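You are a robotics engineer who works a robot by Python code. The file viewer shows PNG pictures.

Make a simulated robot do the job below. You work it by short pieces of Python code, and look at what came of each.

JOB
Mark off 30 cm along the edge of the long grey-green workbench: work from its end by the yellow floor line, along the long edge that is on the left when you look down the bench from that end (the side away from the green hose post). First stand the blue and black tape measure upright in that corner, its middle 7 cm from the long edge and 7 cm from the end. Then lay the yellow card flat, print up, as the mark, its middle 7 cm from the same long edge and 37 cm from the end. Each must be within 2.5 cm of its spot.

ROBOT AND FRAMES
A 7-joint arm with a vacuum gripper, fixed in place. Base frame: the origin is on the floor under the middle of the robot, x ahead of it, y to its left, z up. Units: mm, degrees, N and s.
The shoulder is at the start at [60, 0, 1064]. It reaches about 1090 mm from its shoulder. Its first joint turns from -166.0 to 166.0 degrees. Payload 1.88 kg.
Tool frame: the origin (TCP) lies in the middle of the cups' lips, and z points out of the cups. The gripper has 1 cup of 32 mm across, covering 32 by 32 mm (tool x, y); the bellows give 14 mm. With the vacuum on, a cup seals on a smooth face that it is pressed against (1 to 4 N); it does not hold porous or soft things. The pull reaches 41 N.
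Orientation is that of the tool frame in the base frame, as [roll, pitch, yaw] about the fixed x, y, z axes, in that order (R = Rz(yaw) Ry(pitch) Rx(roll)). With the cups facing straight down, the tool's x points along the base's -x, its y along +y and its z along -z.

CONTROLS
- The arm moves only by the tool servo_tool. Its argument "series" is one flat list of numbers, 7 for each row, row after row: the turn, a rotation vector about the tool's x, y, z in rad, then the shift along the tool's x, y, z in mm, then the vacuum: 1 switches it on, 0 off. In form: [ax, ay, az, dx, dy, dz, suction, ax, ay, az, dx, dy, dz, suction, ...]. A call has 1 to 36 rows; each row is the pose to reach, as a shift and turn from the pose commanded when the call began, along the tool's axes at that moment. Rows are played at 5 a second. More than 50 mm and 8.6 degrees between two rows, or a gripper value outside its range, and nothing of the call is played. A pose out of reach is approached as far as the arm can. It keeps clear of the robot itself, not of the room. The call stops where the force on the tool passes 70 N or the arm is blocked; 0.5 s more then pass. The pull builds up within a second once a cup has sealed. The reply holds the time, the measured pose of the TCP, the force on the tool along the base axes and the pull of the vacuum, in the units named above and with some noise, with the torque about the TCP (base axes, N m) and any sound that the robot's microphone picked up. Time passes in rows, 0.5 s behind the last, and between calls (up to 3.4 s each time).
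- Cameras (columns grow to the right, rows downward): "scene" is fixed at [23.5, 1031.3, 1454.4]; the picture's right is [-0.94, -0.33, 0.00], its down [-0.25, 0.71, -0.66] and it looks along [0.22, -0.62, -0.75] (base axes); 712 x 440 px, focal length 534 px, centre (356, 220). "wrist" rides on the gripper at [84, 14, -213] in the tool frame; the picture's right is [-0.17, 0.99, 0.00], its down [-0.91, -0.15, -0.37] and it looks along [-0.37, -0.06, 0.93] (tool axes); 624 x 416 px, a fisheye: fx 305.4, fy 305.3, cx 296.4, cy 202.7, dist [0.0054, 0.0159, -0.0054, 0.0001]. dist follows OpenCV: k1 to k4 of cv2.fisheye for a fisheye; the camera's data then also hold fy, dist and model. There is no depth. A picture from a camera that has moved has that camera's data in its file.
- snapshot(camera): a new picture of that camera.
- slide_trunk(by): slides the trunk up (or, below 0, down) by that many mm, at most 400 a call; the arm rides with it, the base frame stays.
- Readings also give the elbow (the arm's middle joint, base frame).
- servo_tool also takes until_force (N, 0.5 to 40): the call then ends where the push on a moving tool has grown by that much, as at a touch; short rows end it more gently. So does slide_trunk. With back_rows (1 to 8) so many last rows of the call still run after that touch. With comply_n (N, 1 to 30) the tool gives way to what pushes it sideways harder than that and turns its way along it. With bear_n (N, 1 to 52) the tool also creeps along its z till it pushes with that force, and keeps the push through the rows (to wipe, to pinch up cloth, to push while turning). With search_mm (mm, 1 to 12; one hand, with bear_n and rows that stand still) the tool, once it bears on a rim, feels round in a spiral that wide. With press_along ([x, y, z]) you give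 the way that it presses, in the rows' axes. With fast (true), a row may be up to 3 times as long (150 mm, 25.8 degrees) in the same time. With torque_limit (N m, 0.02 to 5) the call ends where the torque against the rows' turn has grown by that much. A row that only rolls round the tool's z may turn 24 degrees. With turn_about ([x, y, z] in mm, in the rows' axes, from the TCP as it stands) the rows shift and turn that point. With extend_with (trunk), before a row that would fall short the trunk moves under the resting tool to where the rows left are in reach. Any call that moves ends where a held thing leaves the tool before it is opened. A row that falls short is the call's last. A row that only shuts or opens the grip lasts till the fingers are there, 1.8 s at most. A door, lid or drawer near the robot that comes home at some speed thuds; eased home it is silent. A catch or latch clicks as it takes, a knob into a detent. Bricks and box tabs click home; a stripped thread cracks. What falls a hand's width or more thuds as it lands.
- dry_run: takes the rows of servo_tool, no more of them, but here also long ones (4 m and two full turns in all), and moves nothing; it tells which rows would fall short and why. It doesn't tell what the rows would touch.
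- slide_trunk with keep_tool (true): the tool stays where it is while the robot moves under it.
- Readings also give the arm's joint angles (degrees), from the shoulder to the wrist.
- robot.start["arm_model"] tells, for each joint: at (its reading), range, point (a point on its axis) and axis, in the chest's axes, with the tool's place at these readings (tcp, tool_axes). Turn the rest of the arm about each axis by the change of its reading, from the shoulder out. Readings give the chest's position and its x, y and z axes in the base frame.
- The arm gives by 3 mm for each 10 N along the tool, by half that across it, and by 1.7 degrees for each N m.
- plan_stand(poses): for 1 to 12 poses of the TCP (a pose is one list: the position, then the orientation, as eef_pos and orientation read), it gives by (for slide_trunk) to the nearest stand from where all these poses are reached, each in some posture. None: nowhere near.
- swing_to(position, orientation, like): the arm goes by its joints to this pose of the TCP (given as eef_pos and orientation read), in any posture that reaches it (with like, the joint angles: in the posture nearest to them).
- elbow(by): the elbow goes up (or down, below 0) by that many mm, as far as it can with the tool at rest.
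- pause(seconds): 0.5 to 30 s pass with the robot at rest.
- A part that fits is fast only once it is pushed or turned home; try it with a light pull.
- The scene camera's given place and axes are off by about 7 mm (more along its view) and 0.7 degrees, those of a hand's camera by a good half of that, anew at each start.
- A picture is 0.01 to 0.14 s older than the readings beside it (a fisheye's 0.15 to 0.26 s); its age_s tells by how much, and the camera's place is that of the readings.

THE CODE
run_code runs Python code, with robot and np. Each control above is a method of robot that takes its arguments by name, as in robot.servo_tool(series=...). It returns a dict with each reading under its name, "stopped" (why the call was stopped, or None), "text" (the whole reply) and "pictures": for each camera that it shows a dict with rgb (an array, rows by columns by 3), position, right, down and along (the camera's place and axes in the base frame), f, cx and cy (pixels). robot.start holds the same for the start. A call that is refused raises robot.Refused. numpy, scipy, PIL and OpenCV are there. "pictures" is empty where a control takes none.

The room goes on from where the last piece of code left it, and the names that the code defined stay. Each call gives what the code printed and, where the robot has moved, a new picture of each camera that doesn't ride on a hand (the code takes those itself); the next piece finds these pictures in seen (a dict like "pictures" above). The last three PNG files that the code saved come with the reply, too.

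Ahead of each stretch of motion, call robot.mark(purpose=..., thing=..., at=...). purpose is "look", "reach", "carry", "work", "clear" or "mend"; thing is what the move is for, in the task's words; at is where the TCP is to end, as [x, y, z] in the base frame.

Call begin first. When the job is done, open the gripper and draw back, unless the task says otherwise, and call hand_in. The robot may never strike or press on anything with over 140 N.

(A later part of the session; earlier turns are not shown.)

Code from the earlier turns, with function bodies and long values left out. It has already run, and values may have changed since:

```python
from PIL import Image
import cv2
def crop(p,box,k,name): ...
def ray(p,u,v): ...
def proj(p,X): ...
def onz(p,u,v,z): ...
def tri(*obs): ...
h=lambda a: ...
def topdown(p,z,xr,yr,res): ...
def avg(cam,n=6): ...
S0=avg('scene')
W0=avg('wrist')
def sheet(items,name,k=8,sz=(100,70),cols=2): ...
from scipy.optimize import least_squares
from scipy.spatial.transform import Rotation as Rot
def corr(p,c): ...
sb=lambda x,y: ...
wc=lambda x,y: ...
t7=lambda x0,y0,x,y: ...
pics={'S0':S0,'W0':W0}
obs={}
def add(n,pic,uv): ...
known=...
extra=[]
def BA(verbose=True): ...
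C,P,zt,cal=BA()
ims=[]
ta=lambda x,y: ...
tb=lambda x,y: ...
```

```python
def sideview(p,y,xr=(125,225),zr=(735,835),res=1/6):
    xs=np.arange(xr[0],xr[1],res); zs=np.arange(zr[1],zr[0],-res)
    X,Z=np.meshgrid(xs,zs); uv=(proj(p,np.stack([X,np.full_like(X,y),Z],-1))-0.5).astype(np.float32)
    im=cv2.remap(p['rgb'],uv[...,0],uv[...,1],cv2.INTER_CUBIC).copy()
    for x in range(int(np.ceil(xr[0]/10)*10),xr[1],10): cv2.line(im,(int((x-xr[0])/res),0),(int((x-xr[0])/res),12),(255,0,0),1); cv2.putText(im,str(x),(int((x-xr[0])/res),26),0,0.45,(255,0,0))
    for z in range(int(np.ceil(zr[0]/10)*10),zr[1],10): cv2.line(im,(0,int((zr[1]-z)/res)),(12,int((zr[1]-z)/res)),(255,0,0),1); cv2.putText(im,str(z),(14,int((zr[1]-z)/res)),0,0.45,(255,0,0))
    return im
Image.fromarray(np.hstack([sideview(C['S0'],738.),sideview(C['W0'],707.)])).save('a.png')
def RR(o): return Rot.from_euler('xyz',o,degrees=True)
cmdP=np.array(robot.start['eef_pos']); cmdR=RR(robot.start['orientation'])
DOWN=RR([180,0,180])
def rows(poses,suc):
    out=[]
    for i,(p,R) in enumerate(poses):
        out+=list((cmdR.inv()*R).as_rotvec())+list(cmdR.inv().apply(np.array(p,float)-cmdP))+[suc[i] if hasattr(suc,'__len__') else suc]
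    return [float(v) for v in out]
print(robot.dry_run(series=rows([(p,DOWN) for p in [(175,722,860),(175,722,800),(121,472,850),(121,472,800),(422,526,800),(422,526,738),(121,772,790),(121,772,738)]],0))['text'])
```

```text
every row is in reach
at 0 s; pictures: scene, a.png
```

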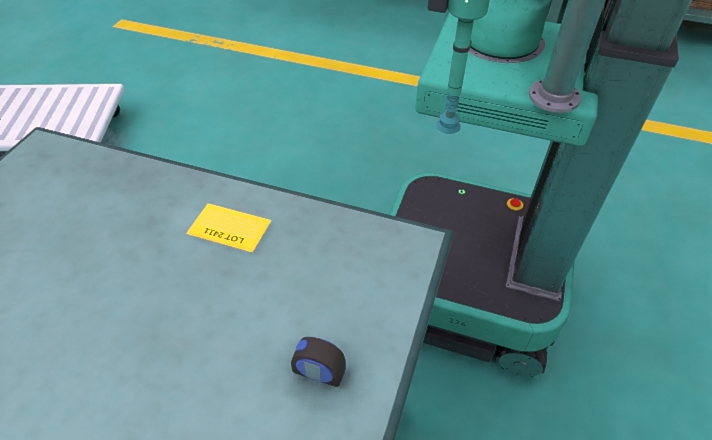

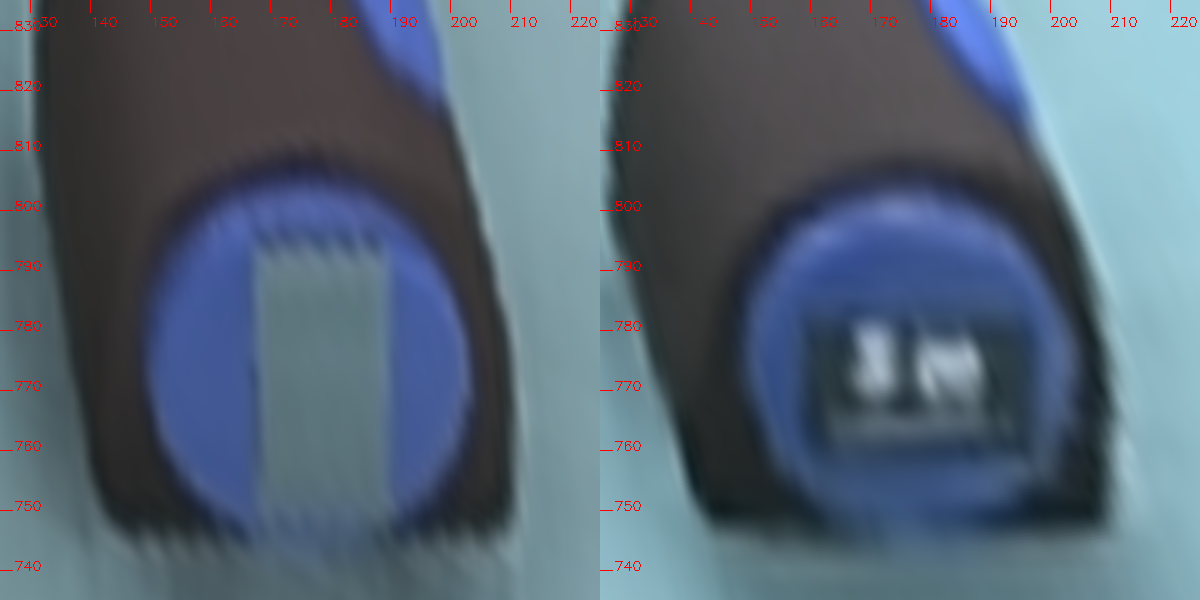

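```python
def smooth(ctrl,vmax=42,nmin=3):
    # Bezier through control points, eased in arc length
    c=np.array([cmdP]+[np.array(p,float) for p in ctrl]); t=np.linspace(0,1,400)[:,None,None]
    b=np.repeat(c[None],400,0)
    while b.shape[1]>1: b=(1-t)*b[:,:-1]+t*b[:,1:]
    b=b[:,0]; s=np.r_[0,np.cumsum(np.linalg.norm(np.diff(b,axis=0),axis=1))]
    n=nmin
    while True:
        i=np.arange(n); v=np.minimum(1,np.minimum(i+1,n-i)/3.); v=v/v.sum()*s[-1]
        if v.max()<=vmax: break
        n+=1
    ss=np.cumsum(v)
    return [np.array([np.interp(q,s,b[:,j]) for j in range(3)]) for q in ss], ss/s[-1]
def go(ctrl,suc,R=None,vmax=42,**kw):
    global cmdP,cmdR
    R=cmdR if R is None else R
    pts,fr=smooth(ctrl,vmax); dv=(cmdR.inv()*R).as_rotvec()
    r=robot.servo_tool(series=rows([(p,cmdR*Rot.from_rotvec(dv*f)) for p,f in zip(pts,fr)],suc),**kw)
    cmdP=np.array(r['eef_pos']) if r['stopped'] else pts[-1]; cmdR=R
    print(r['text']); return r
robot.mark(purpose='reach',thing='blue and black tape measure',at=[175,722.5,808])
r=go([(165,700,960),(175,722.5,855)],0,DOWN)
W1=avg('wrist'); S1=avg('scene'); r1=r
Image.fromarray(W1['rgb']).resize((1248,832),Image.LANCZOS).save('a.png'); crop(W1,(230,110,360,240),8,'b.png'); crop(S1,(250,270,380,400),8,'c.png')
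```

```text
time_s: 3.3
eef_pos: [175.8, 722.7, 856.6]
orientation: [-179.9, -0.1, -179.9]
wrist_force: [-0.2, -0.4, -0.3]
moment: [0.02, -0.02, 0.0]
pull: 0.1
joint angles: [-80.9, 52.2, 12.1, 42.4, -25.5, 87.2, 55.5]
elbow: [114.7, 350.8, 1234.9]
joints allow a turn about the tool's z of: [120.0, -220.0]
trunk travel left (down, up): [-507.0, 83.0]
chest position: [0.2, 2.1, 1062.3]
chest axes: [[1.0, 0.0, 0.0002], [0.0, 1.0, -0.0018], [-0.0002, 0.0018, 1.0]]
at 3 s; pictures: scene, a.png, b.png, c.png
```

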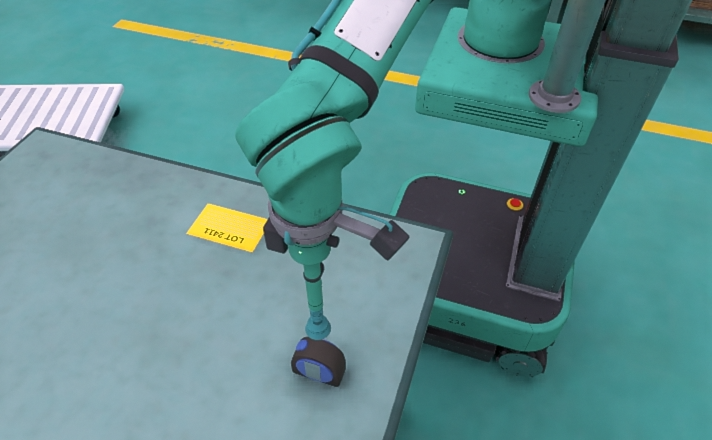

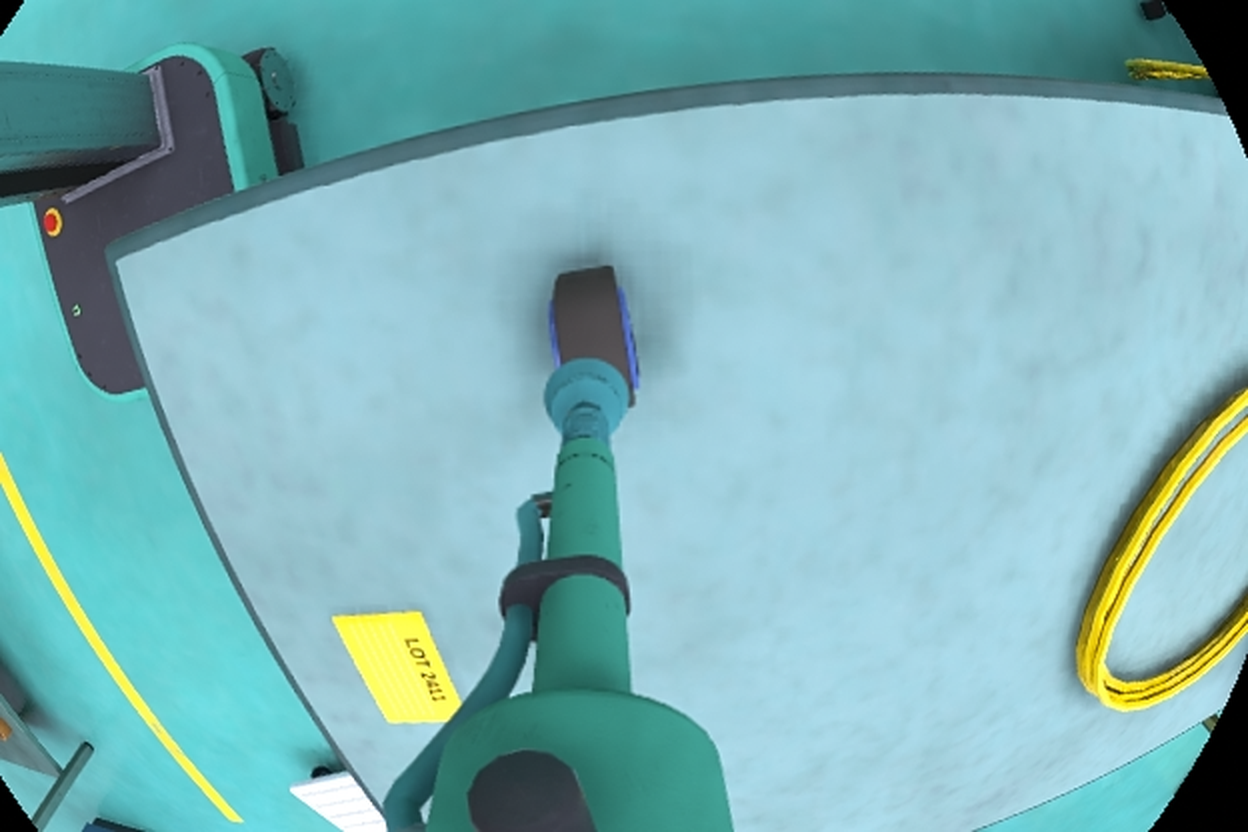

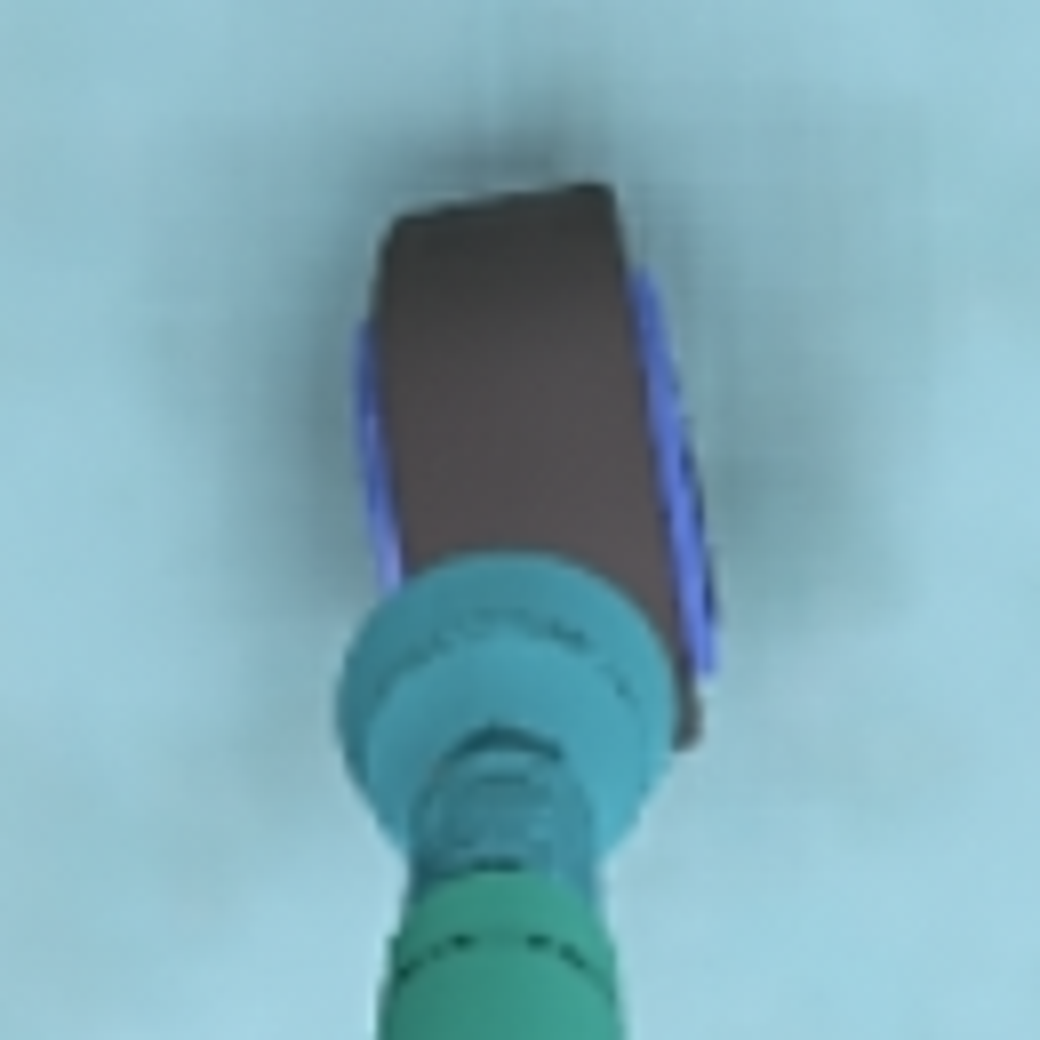

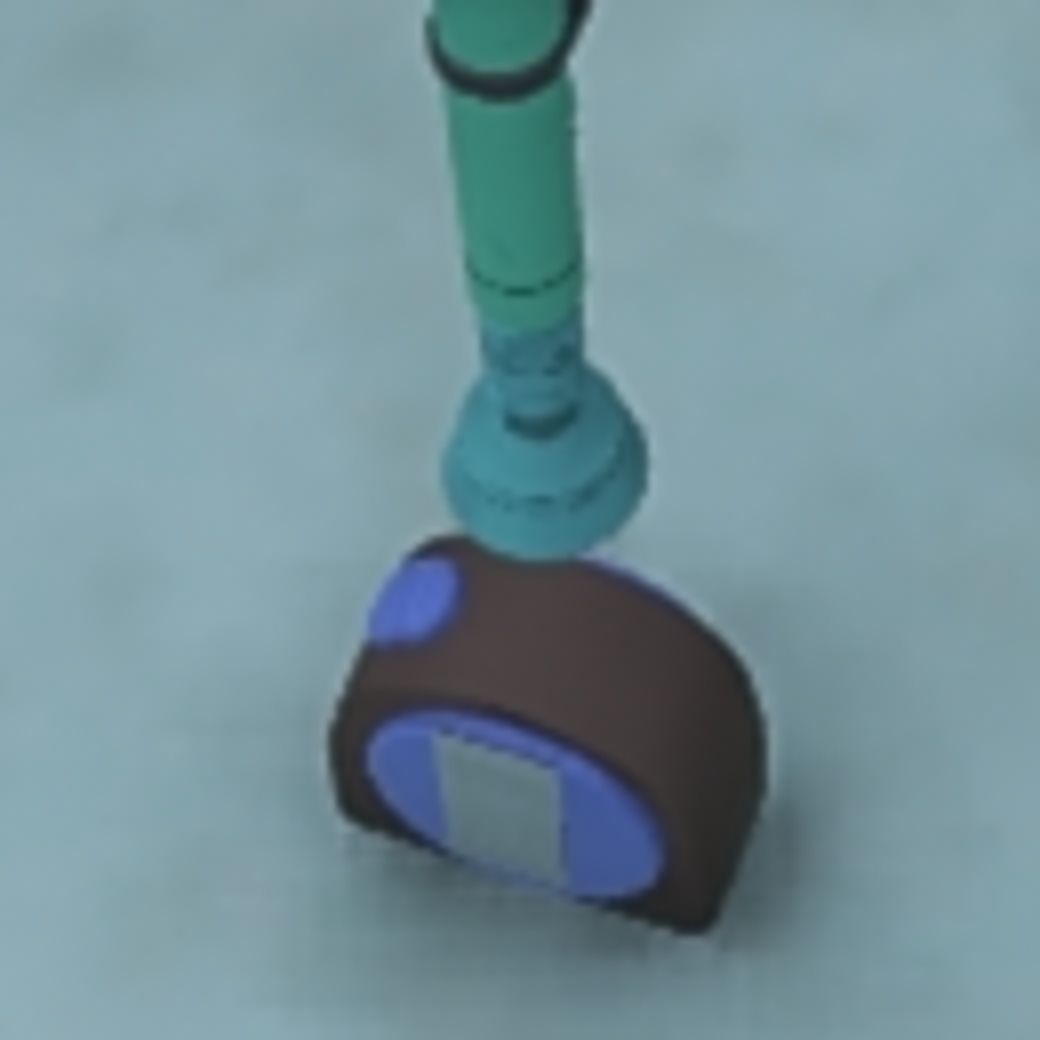

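```python
pics['W1']=W1; pics['S1']=S1
for n,uv in [('cin',(115,263)),('c2',(332,616)),('c3',(421,611)),('c1',(388,723)),('led',(76.5,310)),('f1',(231,821)),('f2',(244,822))]: add(n,'W1',(uv[0]/2,uv[1]/2))
known.append(('S1',(250+545/8,270+471/8),np.array(r1['eef_pos'])))
known.append(('W1',(230+506/8,110+708/8),np.array(r1['eef_pos'])))
C,P,zt,cal=BA()
im=topdown(C['W1'],806,(125,225),(675,775),1/8).copy()
cv2.circle(im,(int((175-125)*8),int((775-722.5)*8)),16*8,(255,0,0),1); Image.fromarray(im).save('a.png')
w1=lambda x,y:(230+x/8,110+y/8)
print(onz(C['W1'],*w1(398,535),805),onz(C['W1'],*w1(660,490),805),onz(C['W1'],*w1(388,222),zt),onz(C['W1'],*w1(612,181),zt))
print('button',tri((C['S0'],*ta(320,302)),(C['W0'],*tb(545,712))))
Image.fromarray(np.hstack([sideview(C['S0'],738.),sideview(C['W0'],707.)])).save('b.png')
```

```text
[-0.43, 1.95, -2.19, -0.05, 0.68, 0.57, 2.99, 3.94, -6.77, 0.13, -0.03, 0.47, 742.79] sd z 1.4860003271945361
b1 [-31.9 143.6 896.5] [[0.2, 0.0], [0.1, 0.1]]
b2 [-24.3 177.9 894. ] [[0.2, 0.0], [0.1, 0.1]]
b3 [-51.7 204.9 895.1] [[0.0, 0.0], [0.0, 0.0]]
b4 [-87.7 194.4 895.7] [[-0.2, 0.0], [-0.1, -0.1]]
b5 [-96.4 156.5 895. ] [[-0.1, 0.0], [-0.1, -0.1]]
p1 [159.4 195.6 859.7] [[-0.2, -0.2], [0.0, -0.2]]
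p2 [158.7 196.7 832.2] [[0.3, 0.3], [-0.0, 0.3]]
p3 [-111.3  198.4  860.8] [[-0.0, 0.0], [-0.0, -0.0]]
p4 [-111.7  198.9  833.6] [[-0.1, 0.0], [-0.0, -0.1]]
a1 [ 95.9  77.1 890.4] [[0.0, 0.0], [-0.0, 0.0]]
a2 [ 34.7  83.1 890.4] [[-0.0, -0.0], [-0.0, -0.0]]
a3 [-12.8  47.6 893.2] [[-0.1, -0.0], [-0.0, -0.1]]
led [  78.3 -177.2  267.1] [[0.1, 0.1], [0.0, 0.0], [-0.0, 0.1]]
cin [ 64.8 415.7 742.6] [[-0.3, -0.4], [0.3, 0.2], [-0.3, -0.8]]
plate [-106.  -118.2  284.7] [[0.3, 0.0], [0.1, 0.3]]
c1 [491.6 484.9 742.9] [[-0.2, -0.2], [-0.2, -0.2], [0.2, -0.3]]
c2 [362.5 486.5 742.8] [[0.0, 0.1], [0.1, 0.2], [-0.1, -0.1]]
c3 [363.3 563.1 742.8] [[0.0, 0.1], [0.1, 0.1], [-0.1, -0.0]]
c4 [491.3 562.4 742.9] [[-0.2, 0.1], [-0.2, -0.2]]
f1 [ 2094.4 -1154.3    -0. ] [[-0.0, -0.0], [0.2, 0.4], [-0.3, -0.5]]
f2 [ 2093.9 -1072.     -0. ] [[0.2, -0.1], [-0.1, -0.1], [0.5, 0.2]]
S0 [ 0.  -0.1]
W0 [-0.1  0.3]
S1 [0.5 0.2]
W1 [0.2 0. ]
[171.8 709.9 805. ] [171.8 740.8 805. ] [145.2 710.3 742.8] [145.  741.6 742.8]
button (array([202. , 725.1, 803.1]), [0.2611161160434542, 0.26111611604352336])
at 3 s; pictures: a.png, b.png
```

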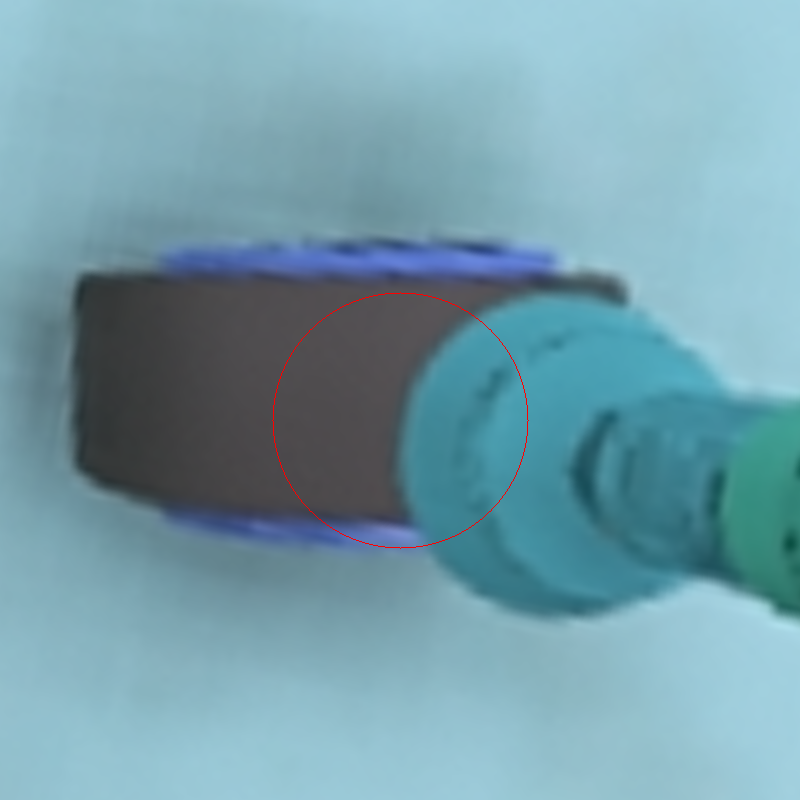

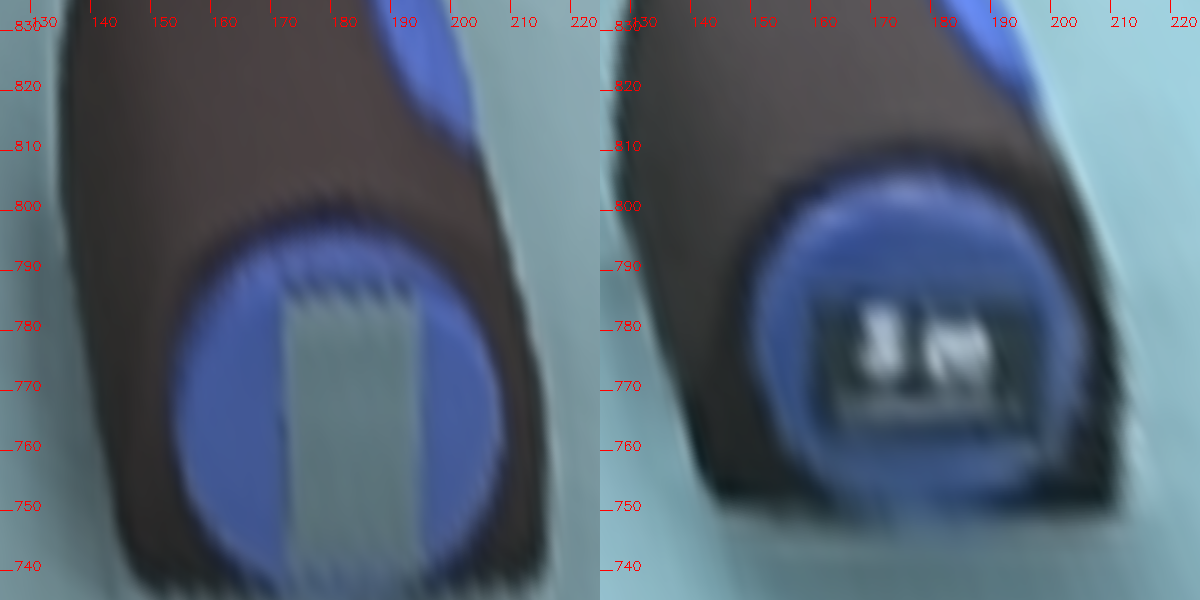

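```python
robot.mark(purpose='reach',thing='blue and black tape measure',at=[178.3,725.4,803])
pts=[(177.3,724.5,842),(178,725.2,830),(178,725.2,818)]+[(178,725.2,z) for z in np.arange(814,793,-3.)]
r=robot.servo_tool(series=rows([(p,DOWN) for p in pts],[0,0]+[1]*(len(pts)-2)),until_force=4)
print(r['text'])
w=robot.snapshot(camera='wrist'); print(w['text']); W2=w['pictures']['wrist']; S2=avg('scene',2)
crop(W2,(230,120,360,250),7,'b.png'); crop(S2,(250,280,380,410),7,'c.png')
```

```text
time_s: 6.6
eef_pos: [176.7, 724.3, 807.4]
orientation: [179.9, 0.0, 179.9]
wrist_force: [0.0, -0.9, -0.3]
moment: [0.07, -0.02, 0.0]
pull: 40.6
joint angles: [-80.8, 54.8, 14.1, 41.8, -23.6, 81.9, 57.4]
elbow: [121.9, 356.2, 1212.0]
joints allow a turn about the tool's z of: [110.0, -230.0]
trunk travel left (down, up): [-507.0, 83.0]
chest position: [-0.2, 0.2, 1062.0]
chest axes: [[1.0, 0.0, 0.0006], [0.0, 1.0, -0.0004], [-0.0006, 0.0004, 1.0]]
stopped in row 10: the force on the tool changed by as much as was asked; the commanded pose now lies on the row's line, as far along as the tool got
taken
at 7 s; pictures: scene, b.png, c.png
```

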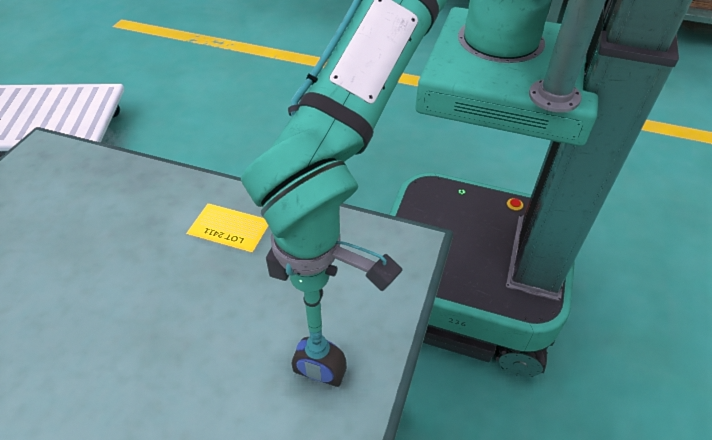

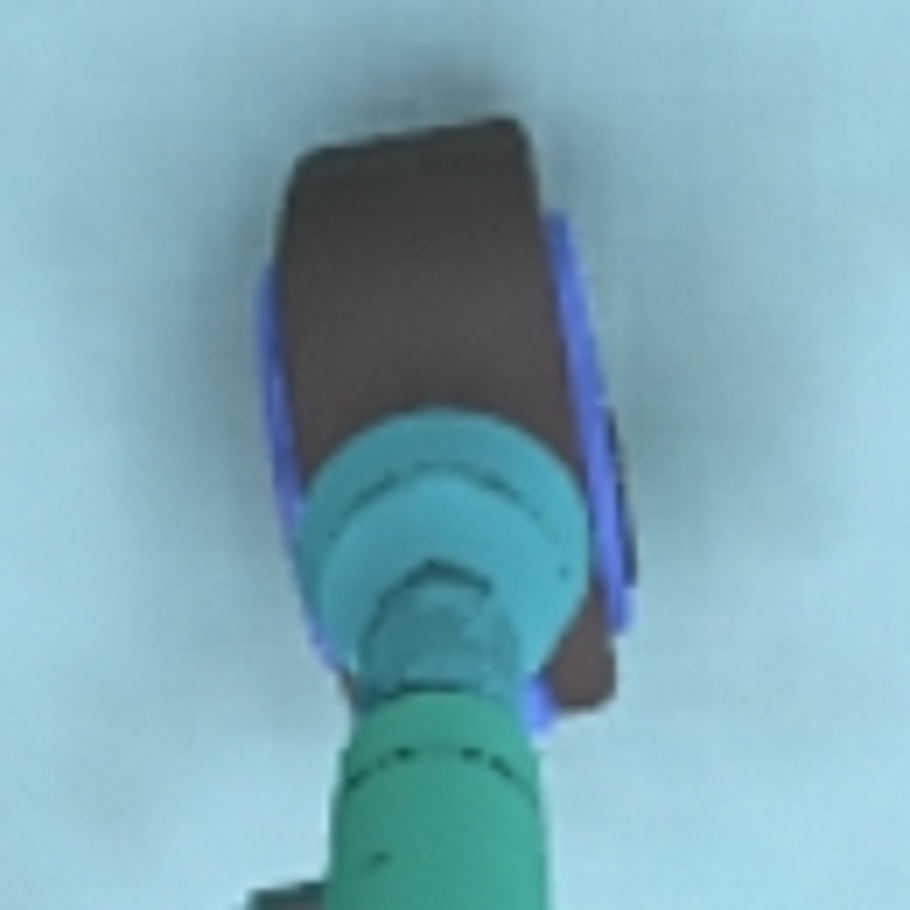

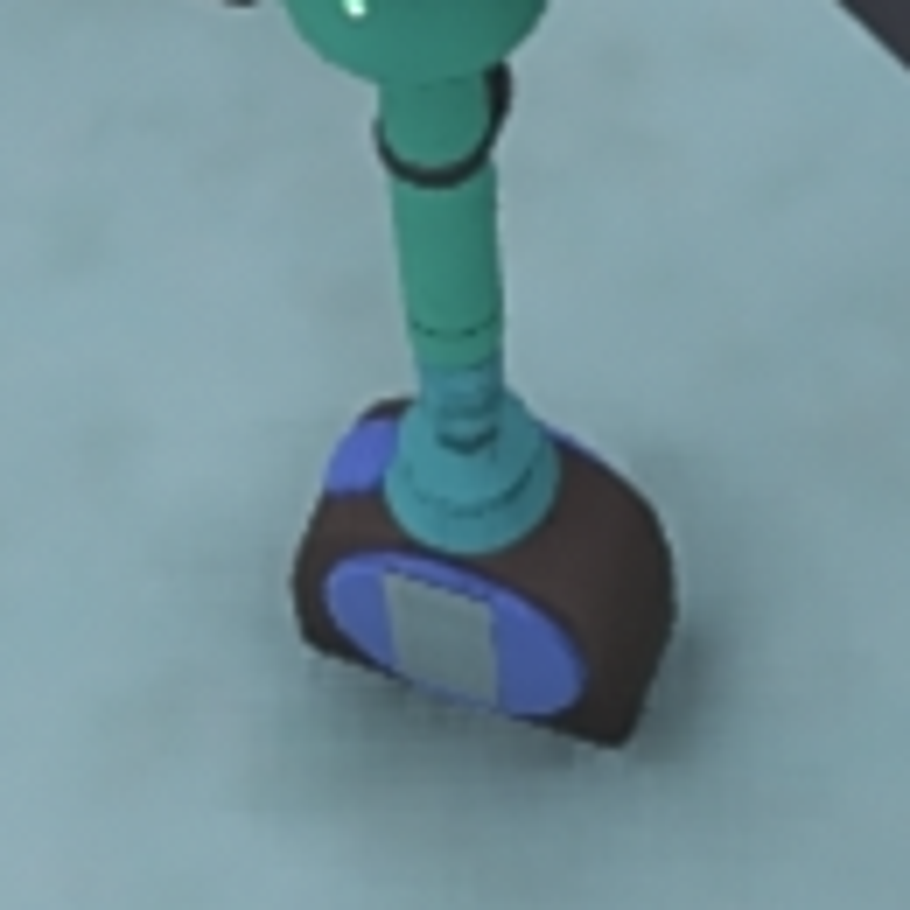

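```python
cmdP=np.array([178,725.2,807.4]); cmdR=DOWN
C['W2']=corr(W2,cal[6:])
def grid(p,z,xr,yr,res=0.5):
    q=dict(p); q['cx']=p['cx']-0.5; q['cy']=p['cy']-0.5
    im=topdown(q,z,xr,yr,res).copy()
    for x in range(int(np.ceil(xr[0]/10)*10),xr[1],10):
        u=int((x-xr[0])/res); cv2.line(im,(u,0),(u,12 if x%50==0 else 6),(255,0,0),1)
        if x%50==0: cv2.putText(im,str(x),(u,26),0,0.45,(255,0,0))
    for y in range(int(np.ceil(yr[0]/10)*10),yr[1],10):
        v=int((yr[1]-y)/res); cv2.line(im,(0,v),(12 if y%50==0 else 6,v),(255,0,0),1)
        if y%50==0: cv2.putText(im,str(y),(14,v),0,0.45,(255,0,0))
    return im
Image.fromarray(np.hstack([grid(C[k],zt,(20,180),(380,860)) for k in ('S0','W0','W1','W2')])).save('a.png')
from scipy.ndimage import map_coordinates,gaussian_filter1d
def edge(p,a,b,z):
    t=np.linspace(0,1,200)[:,None]; X=np.c_[(1-t)*np.array(a)+t*np.array(b),np.full(200,z)]
    uv=proj(p,X)-0.5; g=gaussian_filter1d(map_coordinates(p['rgb'][...,1].astype(float),[uv[:,1],uv[:,0]],order=1),3,order=1)
    return X[np.argmin(g),:2],X[np.argmax(g),:2]
for k in ('S0','W0','W1','W2'):
    print(k,edge(C[k],(35,472),(85,472),zt),edge(C[k],(35,770),(85,770),zt),edge(C[k],(121,385),(121,435),zt))
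```

```text
S0 (array([ 68.9, 472. ]), array([ 64.9, 472. ])) (array([ 52.1, 770. ]), array([ 66.4, 770. ])) (array([121. , 421.2]), array([121. , 416.2]))
W0 (array([ 49.3, 472. ]), array([ 64.1, 472. ])) (array([ 48.3, 770. ]), array([ 66.9, 770. ])) (array([121. , 401.3]), array([121. , 414.6]))
W1 (array([ 61.1, 472. ]), array([ 64.9, 472. ])) (array([ 53.1, 770. ]), array([ 66.7, 770. ])) (array([121. , 421.2]), array([121. , 416.4]))
W2 (array([ 62.4, 472. ]), array([ 65.9, 472. ])) (array([ 53.6, 770. ]), array([ 66.7, 770. ])) (array([121. , 386.3]), array([121. , 420.2]))
at 7 s; pictures: a.png
```

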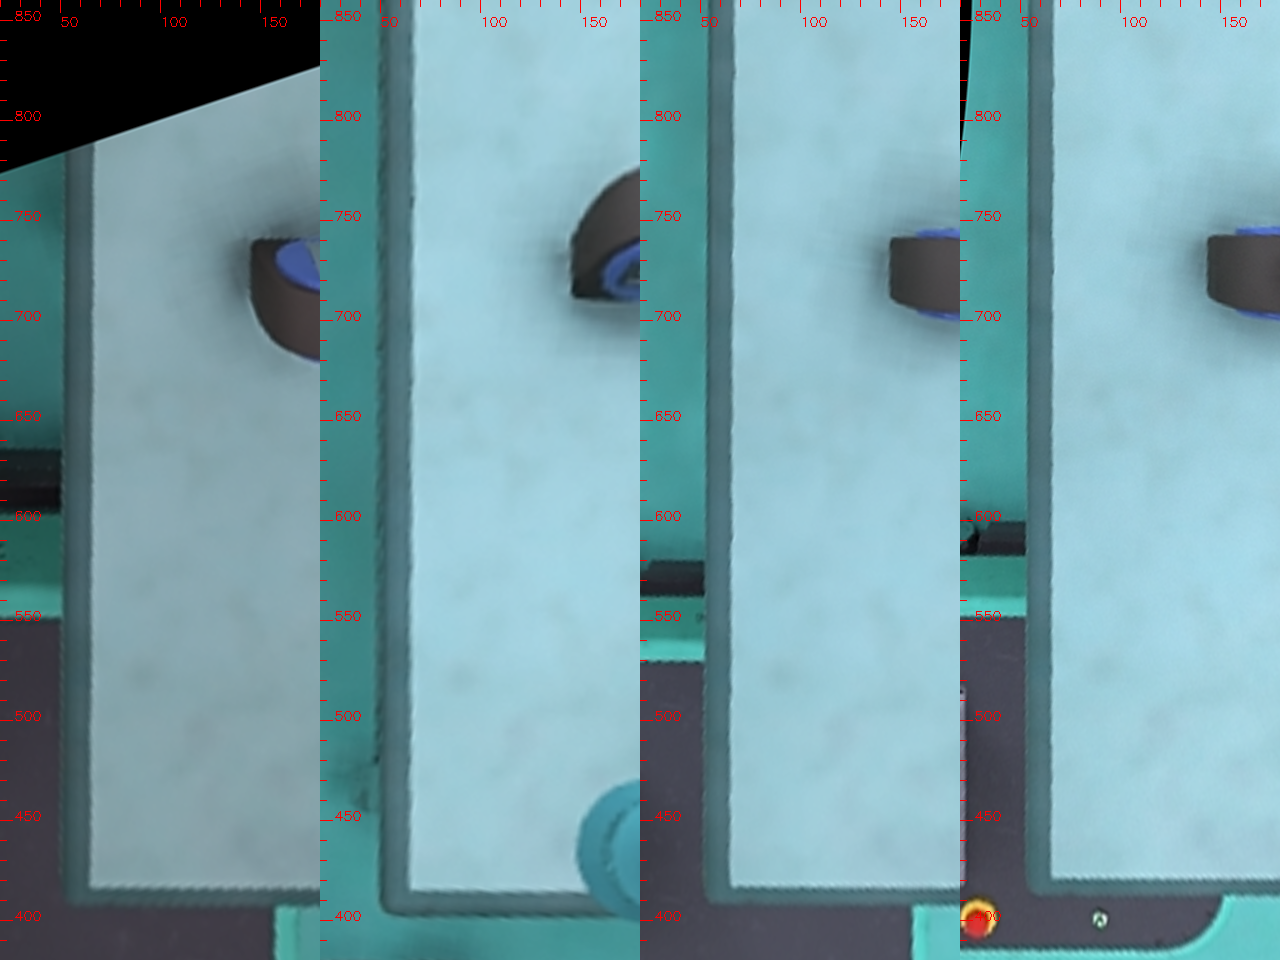

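```python
robot.mark(purpose='carry',thing='blue and black tape measure',at=[119.5,471.5,807])
r=go([(178,725.2,870),(170,700,875),(122,480,875),(119.5,471.5,865),(119.5,471.5,826)],1,vmax=36)
print(r['stopped'])
W3=avg('wrist',3); S3=avg('scene',3); r3=r
Image.fromarray(W3['rgb']).resize((1248,832),Image.LANCZOS).save('a.png'); crop(S3,(330,160,470,290),7,'c.png')
C['W3']=corr(W3,cal[6:]); k='W3'
print(k,edge(C[k],(35,472),(85,472),zt),edge(C[k],(35,770),(85,770),zt),edge(C[k],(121,385),(121,430),zt))
```

```text
time_s: 9.8
eef_pos: [119.8, 471.0, 823.4]
orientation: [180.0, 0.1, 180.0]
wrist_force: [0.6, 0.2, -2.8]
moment: [0.02, -0.01, 0.0]
pull: 40.7
joint angles: [-82.8, 4.3, 39.0, 92.7, -13.6, 51.2, 69.4]
elbow: [83.9, 176.1, 1378.8]
joints allow a turn about the tool's z of: [100.0, -240.0]
trunk travel left (down, up): [-507.0, 83.0]
chest position: [-0.3, 0.2, 1062.0]
chest axes: [[1.0, 0.0, 0.0007], [0.0, 1.0, -0.0004], [-0.0007, 0.0004, 1.0]]
None
W3 (array([ 52.8, 472. ]), array([ 67.2, 472. ])) (array([ 53.6, 770. ]), array([ 68.9, 770. ])) (array([121. , 404.7]), array([121. , 416.7]))
at 10 s; pictures: scene, a.png, c.png
```

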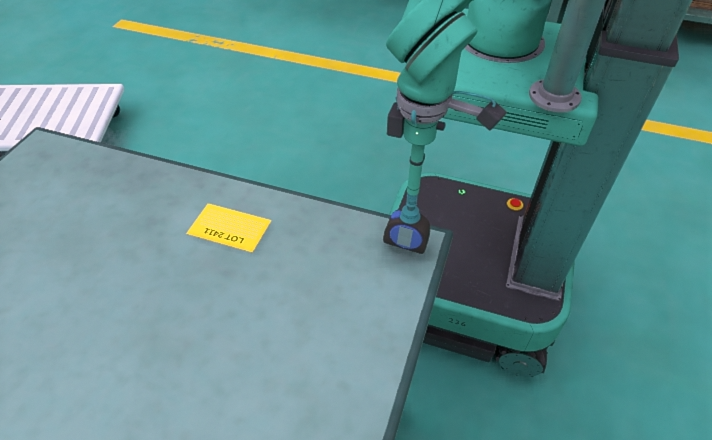

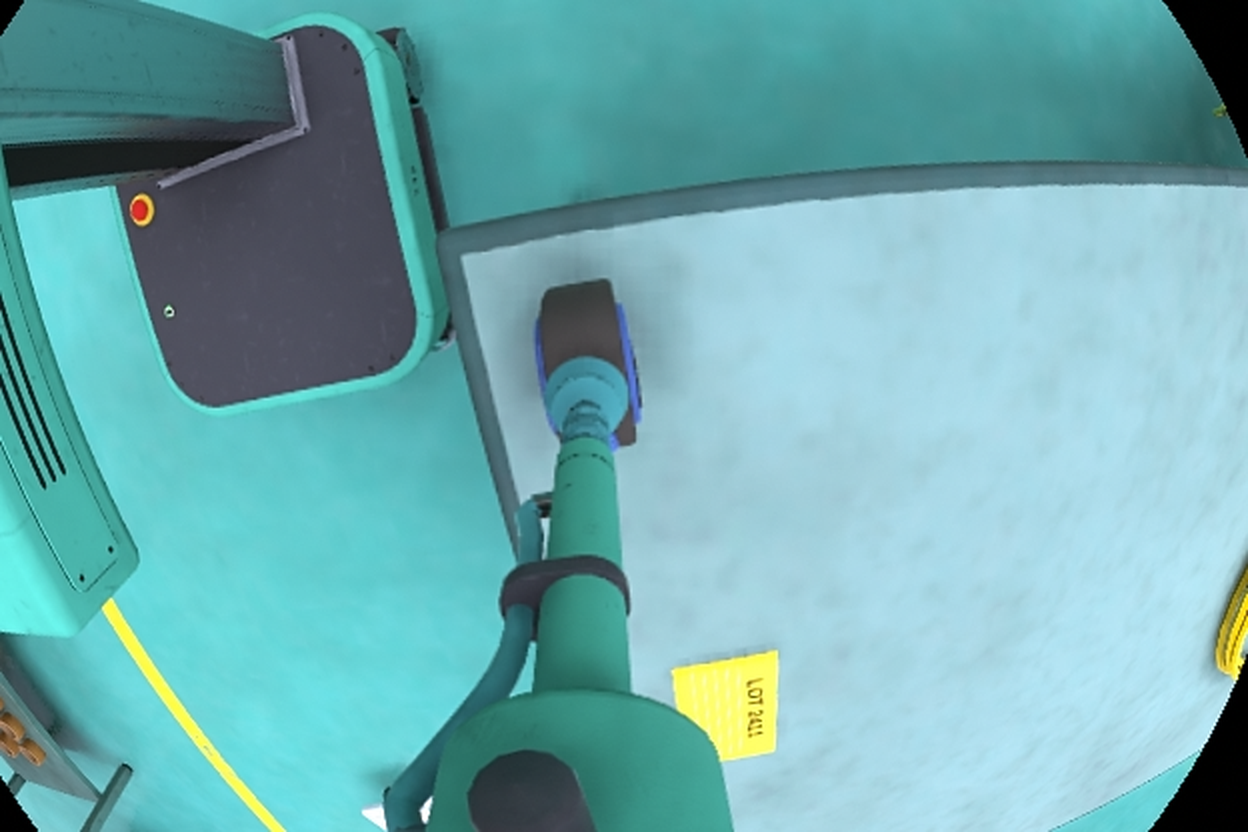

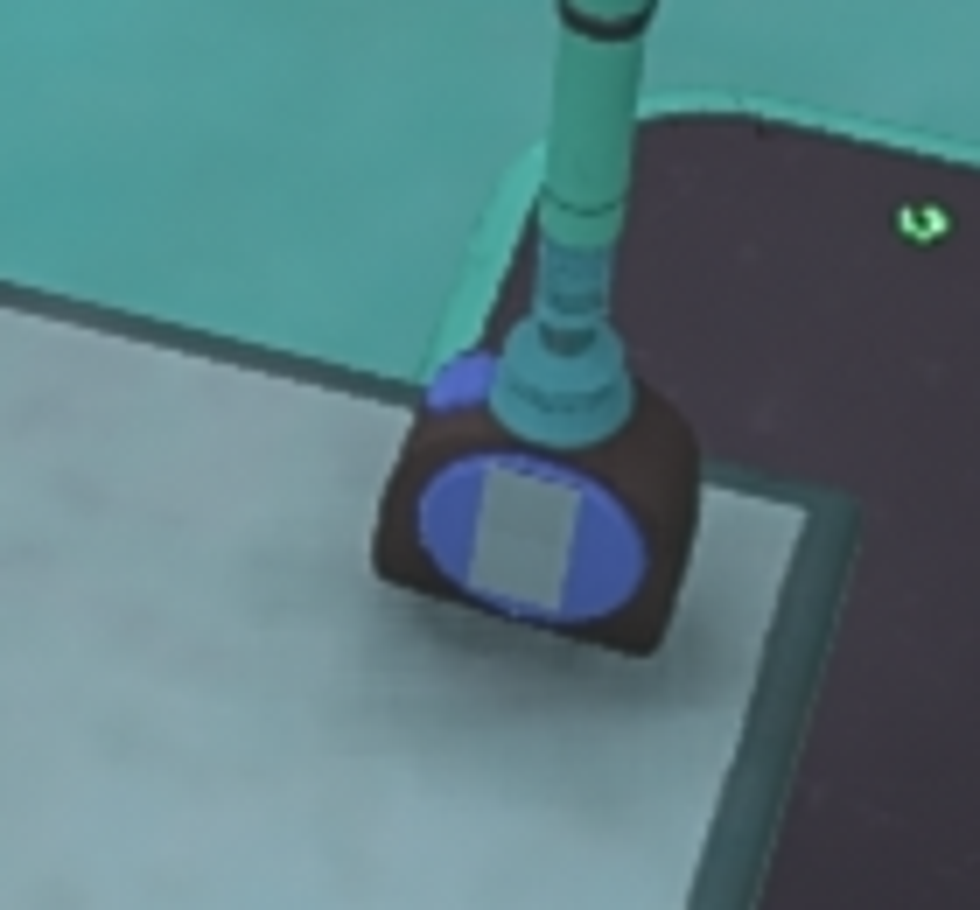

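```python
robot.mark(purpose='carry',thing='blue and black tape measure',at=[120,472,806])
pts=[(120,472.3,z) for z in (821,816,812,809,807,805,803,801)]
r=robot.servo_tool(series=rows([(p,DOWN) for p in pts],1),until_force=3.5)
print(r['text'])
```

```text
time_s: 11.6
eef_pos: [119.9, 472.0, 808.1]
orientation: [179.9, 0.0, 180.0]
wrist_force: [0.8, 0.4, -1.3]
moment: [0.02, 0.0, 0.01]
pull: 41.0
joint angles: [-82.7, 5.6, 40.1, 92.2, -12.9, 48.9, 70.0]
elbow: [84.7, 187.4, 1372.8]
joints allow a turn about the tool's z of: [100.0, -240.0]
trunk travel left (down, up): [-507.0, 83.0]
chest position: [-0.2, 0.1, 1062.0]
chest axes: [[1.0, 0.0, 0.0007], [0.0, 1.0, -0.0003], [-0.0007, 0.0003, 1.0]]
stopped in row 7: the force on the tool changed by as much as was asked; the commanded pose now lies on the row's line, as far along as the tool got
at 12 s; pictures: scene
```

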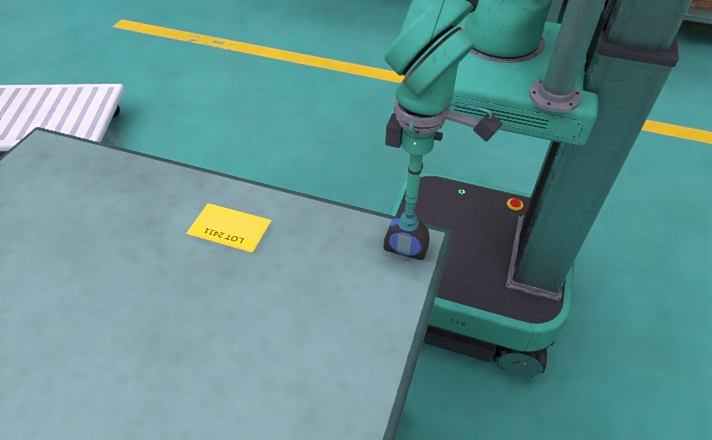

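```python
cmdP=np.array([120,472.3,808.1])
robot.mark(purpose='clear',thing='blue and black tape measure',at=[120,472,830])
pts=[(120,472.3,z) for z in (807.4,807.4,807.4,810,818,830)]
r=robot.servo_tool(series=rows([(p,DOWN) for p in pts],0)); print(r['text'])
if r['pull']<2 and not r['stopped']:
    cmdP=np.array(pts[-1],float)
    robot.mark(purpose='reach',thing='yellow card',at=[427,524,742])
    r=go([(140,476,875),(420,523,860),(427,524,778)],0)
    W4=avg('wrist',4); S4=avg('scene',4); r4=r
    C['W4']=corr(W4,cal[6:]); C['S4']=corr(S4,cal[:6])
    Image.fromarray(W4['rgb']).resize((1248,832),Image.LANCZOS).save('a.png')
    Image.fromarray(grid(C['W4'],zt,(330,530),(440,610),0.2)).save('b.png'); crop(S4,(350,190,470,290),8,'c.png')
```

```text
time_s: 14.0
eef_pos: [119.9, 472.3, 827.4]
orientation: [179.9, 0.1, 180.0]
wrist_force: [0.2, 0.0, -0.9]
moment: [-0.01, -0.03, 0.01]
pull: 0.1
joint angles: [-82.8, 4.1, 38.6, 92.7, -13.8, 51.8, 69.3]
elbow: [79.8, 177.7, 1381.4]
joints allow a turn about the tool's z of: [100.0, -240.0]
trunk travel left (down, up): [-507.0, 83.0]
chest position: [-0.5, 1.7, 1063.9]
chest axes: [[1.0, 0.0, 0.0003], [0.0, 1.0, -0.0012], [-0.0003, 0.0012, 1.0]]
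time_s: 17.2
eef_pos: [426.9, 522.8, 778.2]
orientation: [179.9, 0.0, 180.0]
wrist_force: [0.1, -0.4, -0.4]
moment: [0.02, -0.01, -0.01]
pull: 0.1
joint angles: [-54.9, 34.7, 27.9, 64.2, -16.8, 62.0, 38.3]
elbow: [237.0, 249.4, 1284.6]
joints allow a turn about the tool's z of: [130.0, -210.0]
trunk travel left (down, up): [-507.0, 83.0]
chest position: [1.1, 0.7, 1063.4]
chest axes: [[1.0, 0.0, -0.0003], [0.0, 1.0, -0.0014], [0.0003, 0.0014, 1.0]]
at 17 s; pictures: scene, a.png, b.png, c.png
```

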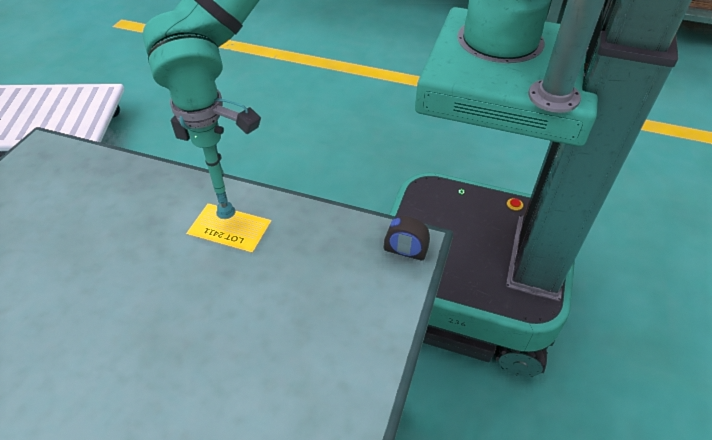

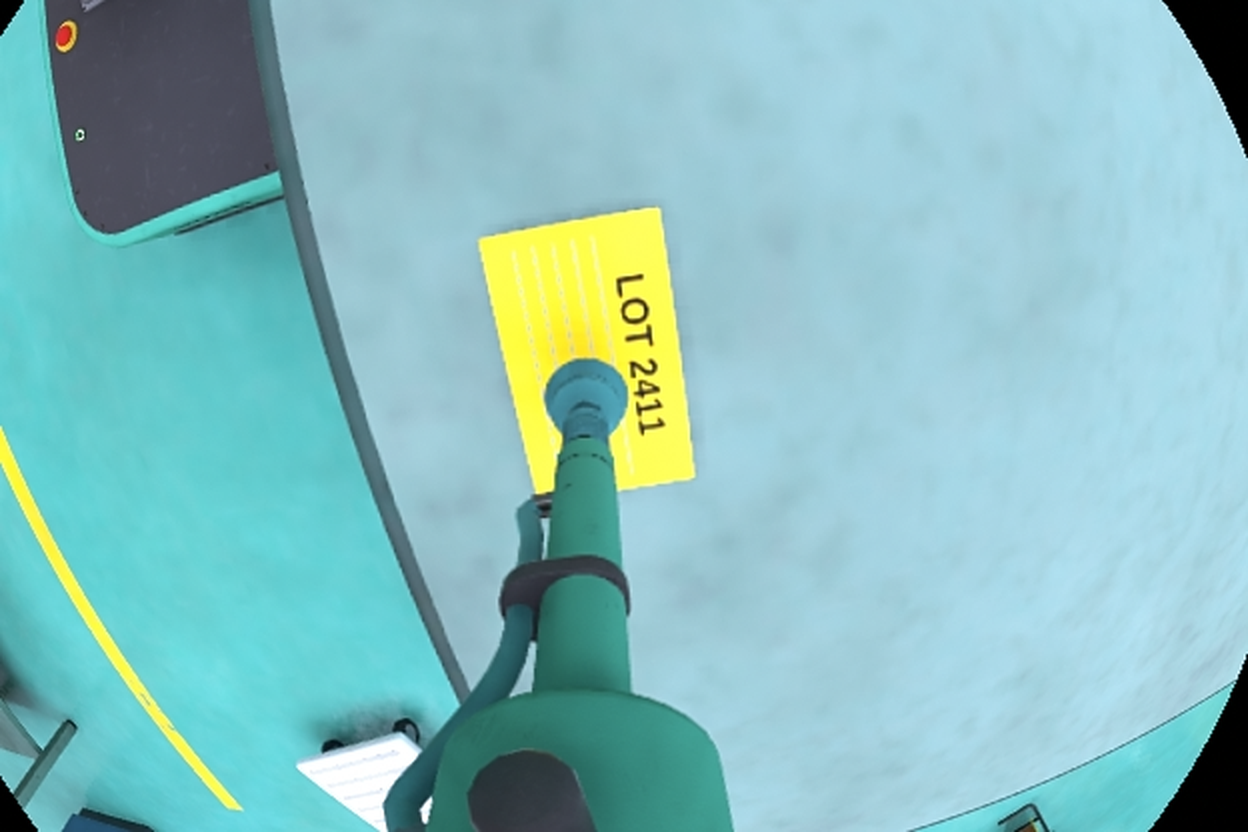

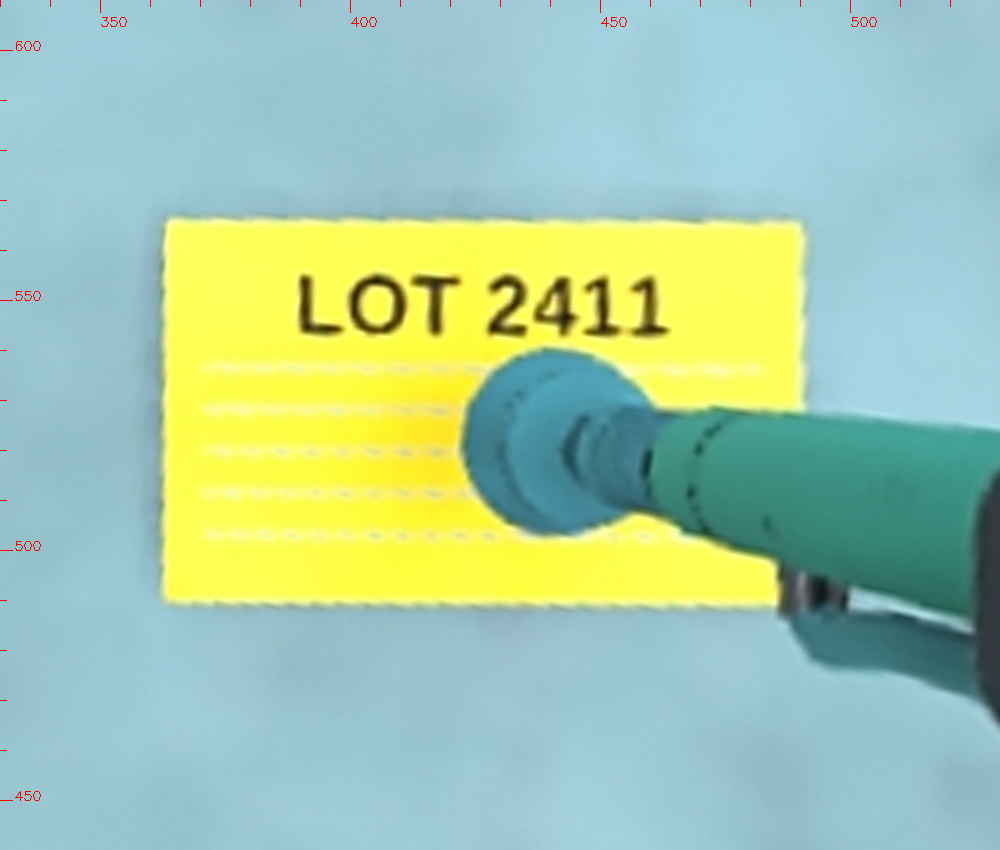

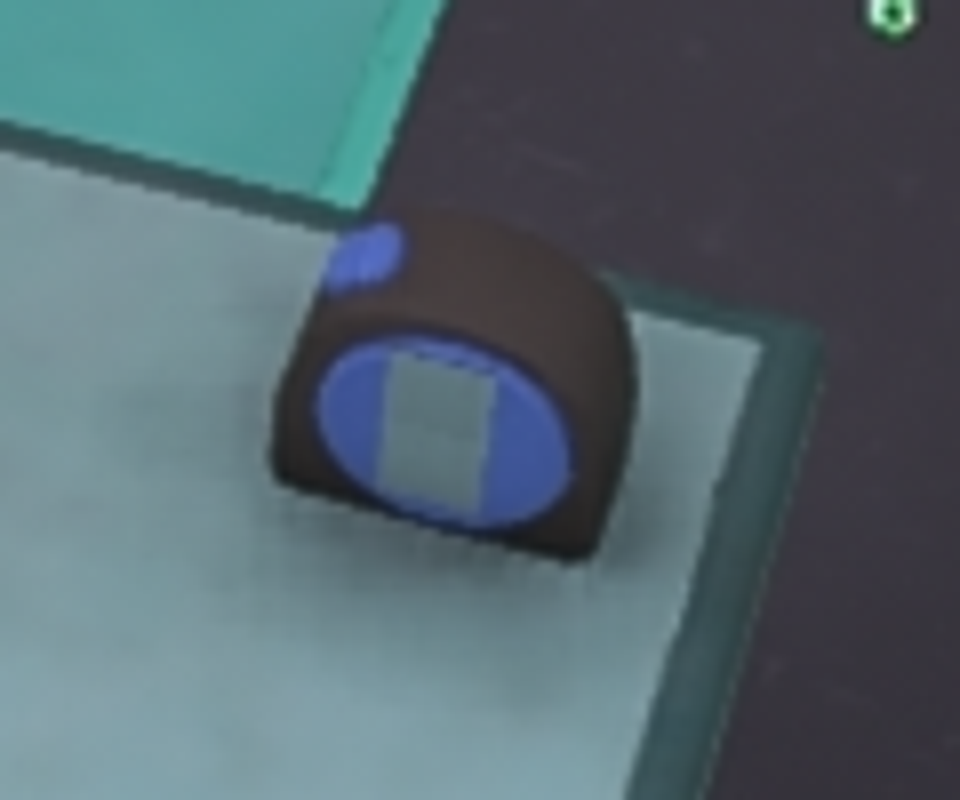

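```python
print('tape foot',onz(C['S4'],350+270/8,190+482/8,zt),onz(C['S4'],350+592/8,190+564/8,zt))
robot.mark(purpose='reach',thing='yellow card',at=[426.7,527.5,742])
pts=[(427,527,767),(427,528,757)]+[(427,528,z) for z in np.arange(751,729,-3.)]
r=robot.servo_tool(series=rows([(p,DOWN) for p in pts],[0]+[1]*(len(pts)-1)),until_force=4)
print(r['text']); r5=r
W5=avg('wrist',3); C['W5']=corr(W5,cal[6:]); Image.fromarray(grid(C['W5'],zt,(330,530),(440,610),0.2)).save('b.png')
```

```text
tape foot [155.  487.5 742.8] [ 85.3 486.8 742.8]
time_s: 19.9
eef_pos: [425.7, 527.1, 741.8]
orientation: [180.0, 0.0, 180.0]
wrist_force: [0.4, -0.1, 1.5]
moment: [0.02, 0.02, 0.0]
pull: 11.2
joint angles: [-55.2, 38.0, 28.8, 62.5, -15.9, 59.0, 39.4]
elbow: [242.7, 261.9, 1260.0]
joints allow a turn about the tool's z of: [130.0, -210.0]
trunk travel left (down, up): [-507.0, 83.0]
chest position: [0.8, 0.4, 1063.3]
chest axes: [[1.0, 0.0, -0.0001], [0.0, 1.0, -0.0011], [0.0001, 0.0011, 1.0]]
stopped in row 8: the force on the tool changed by as much as was asked; the commanded pose now lies on the row's line, as far along as the tool got
at 20 s; pictures: scene, b.png
```

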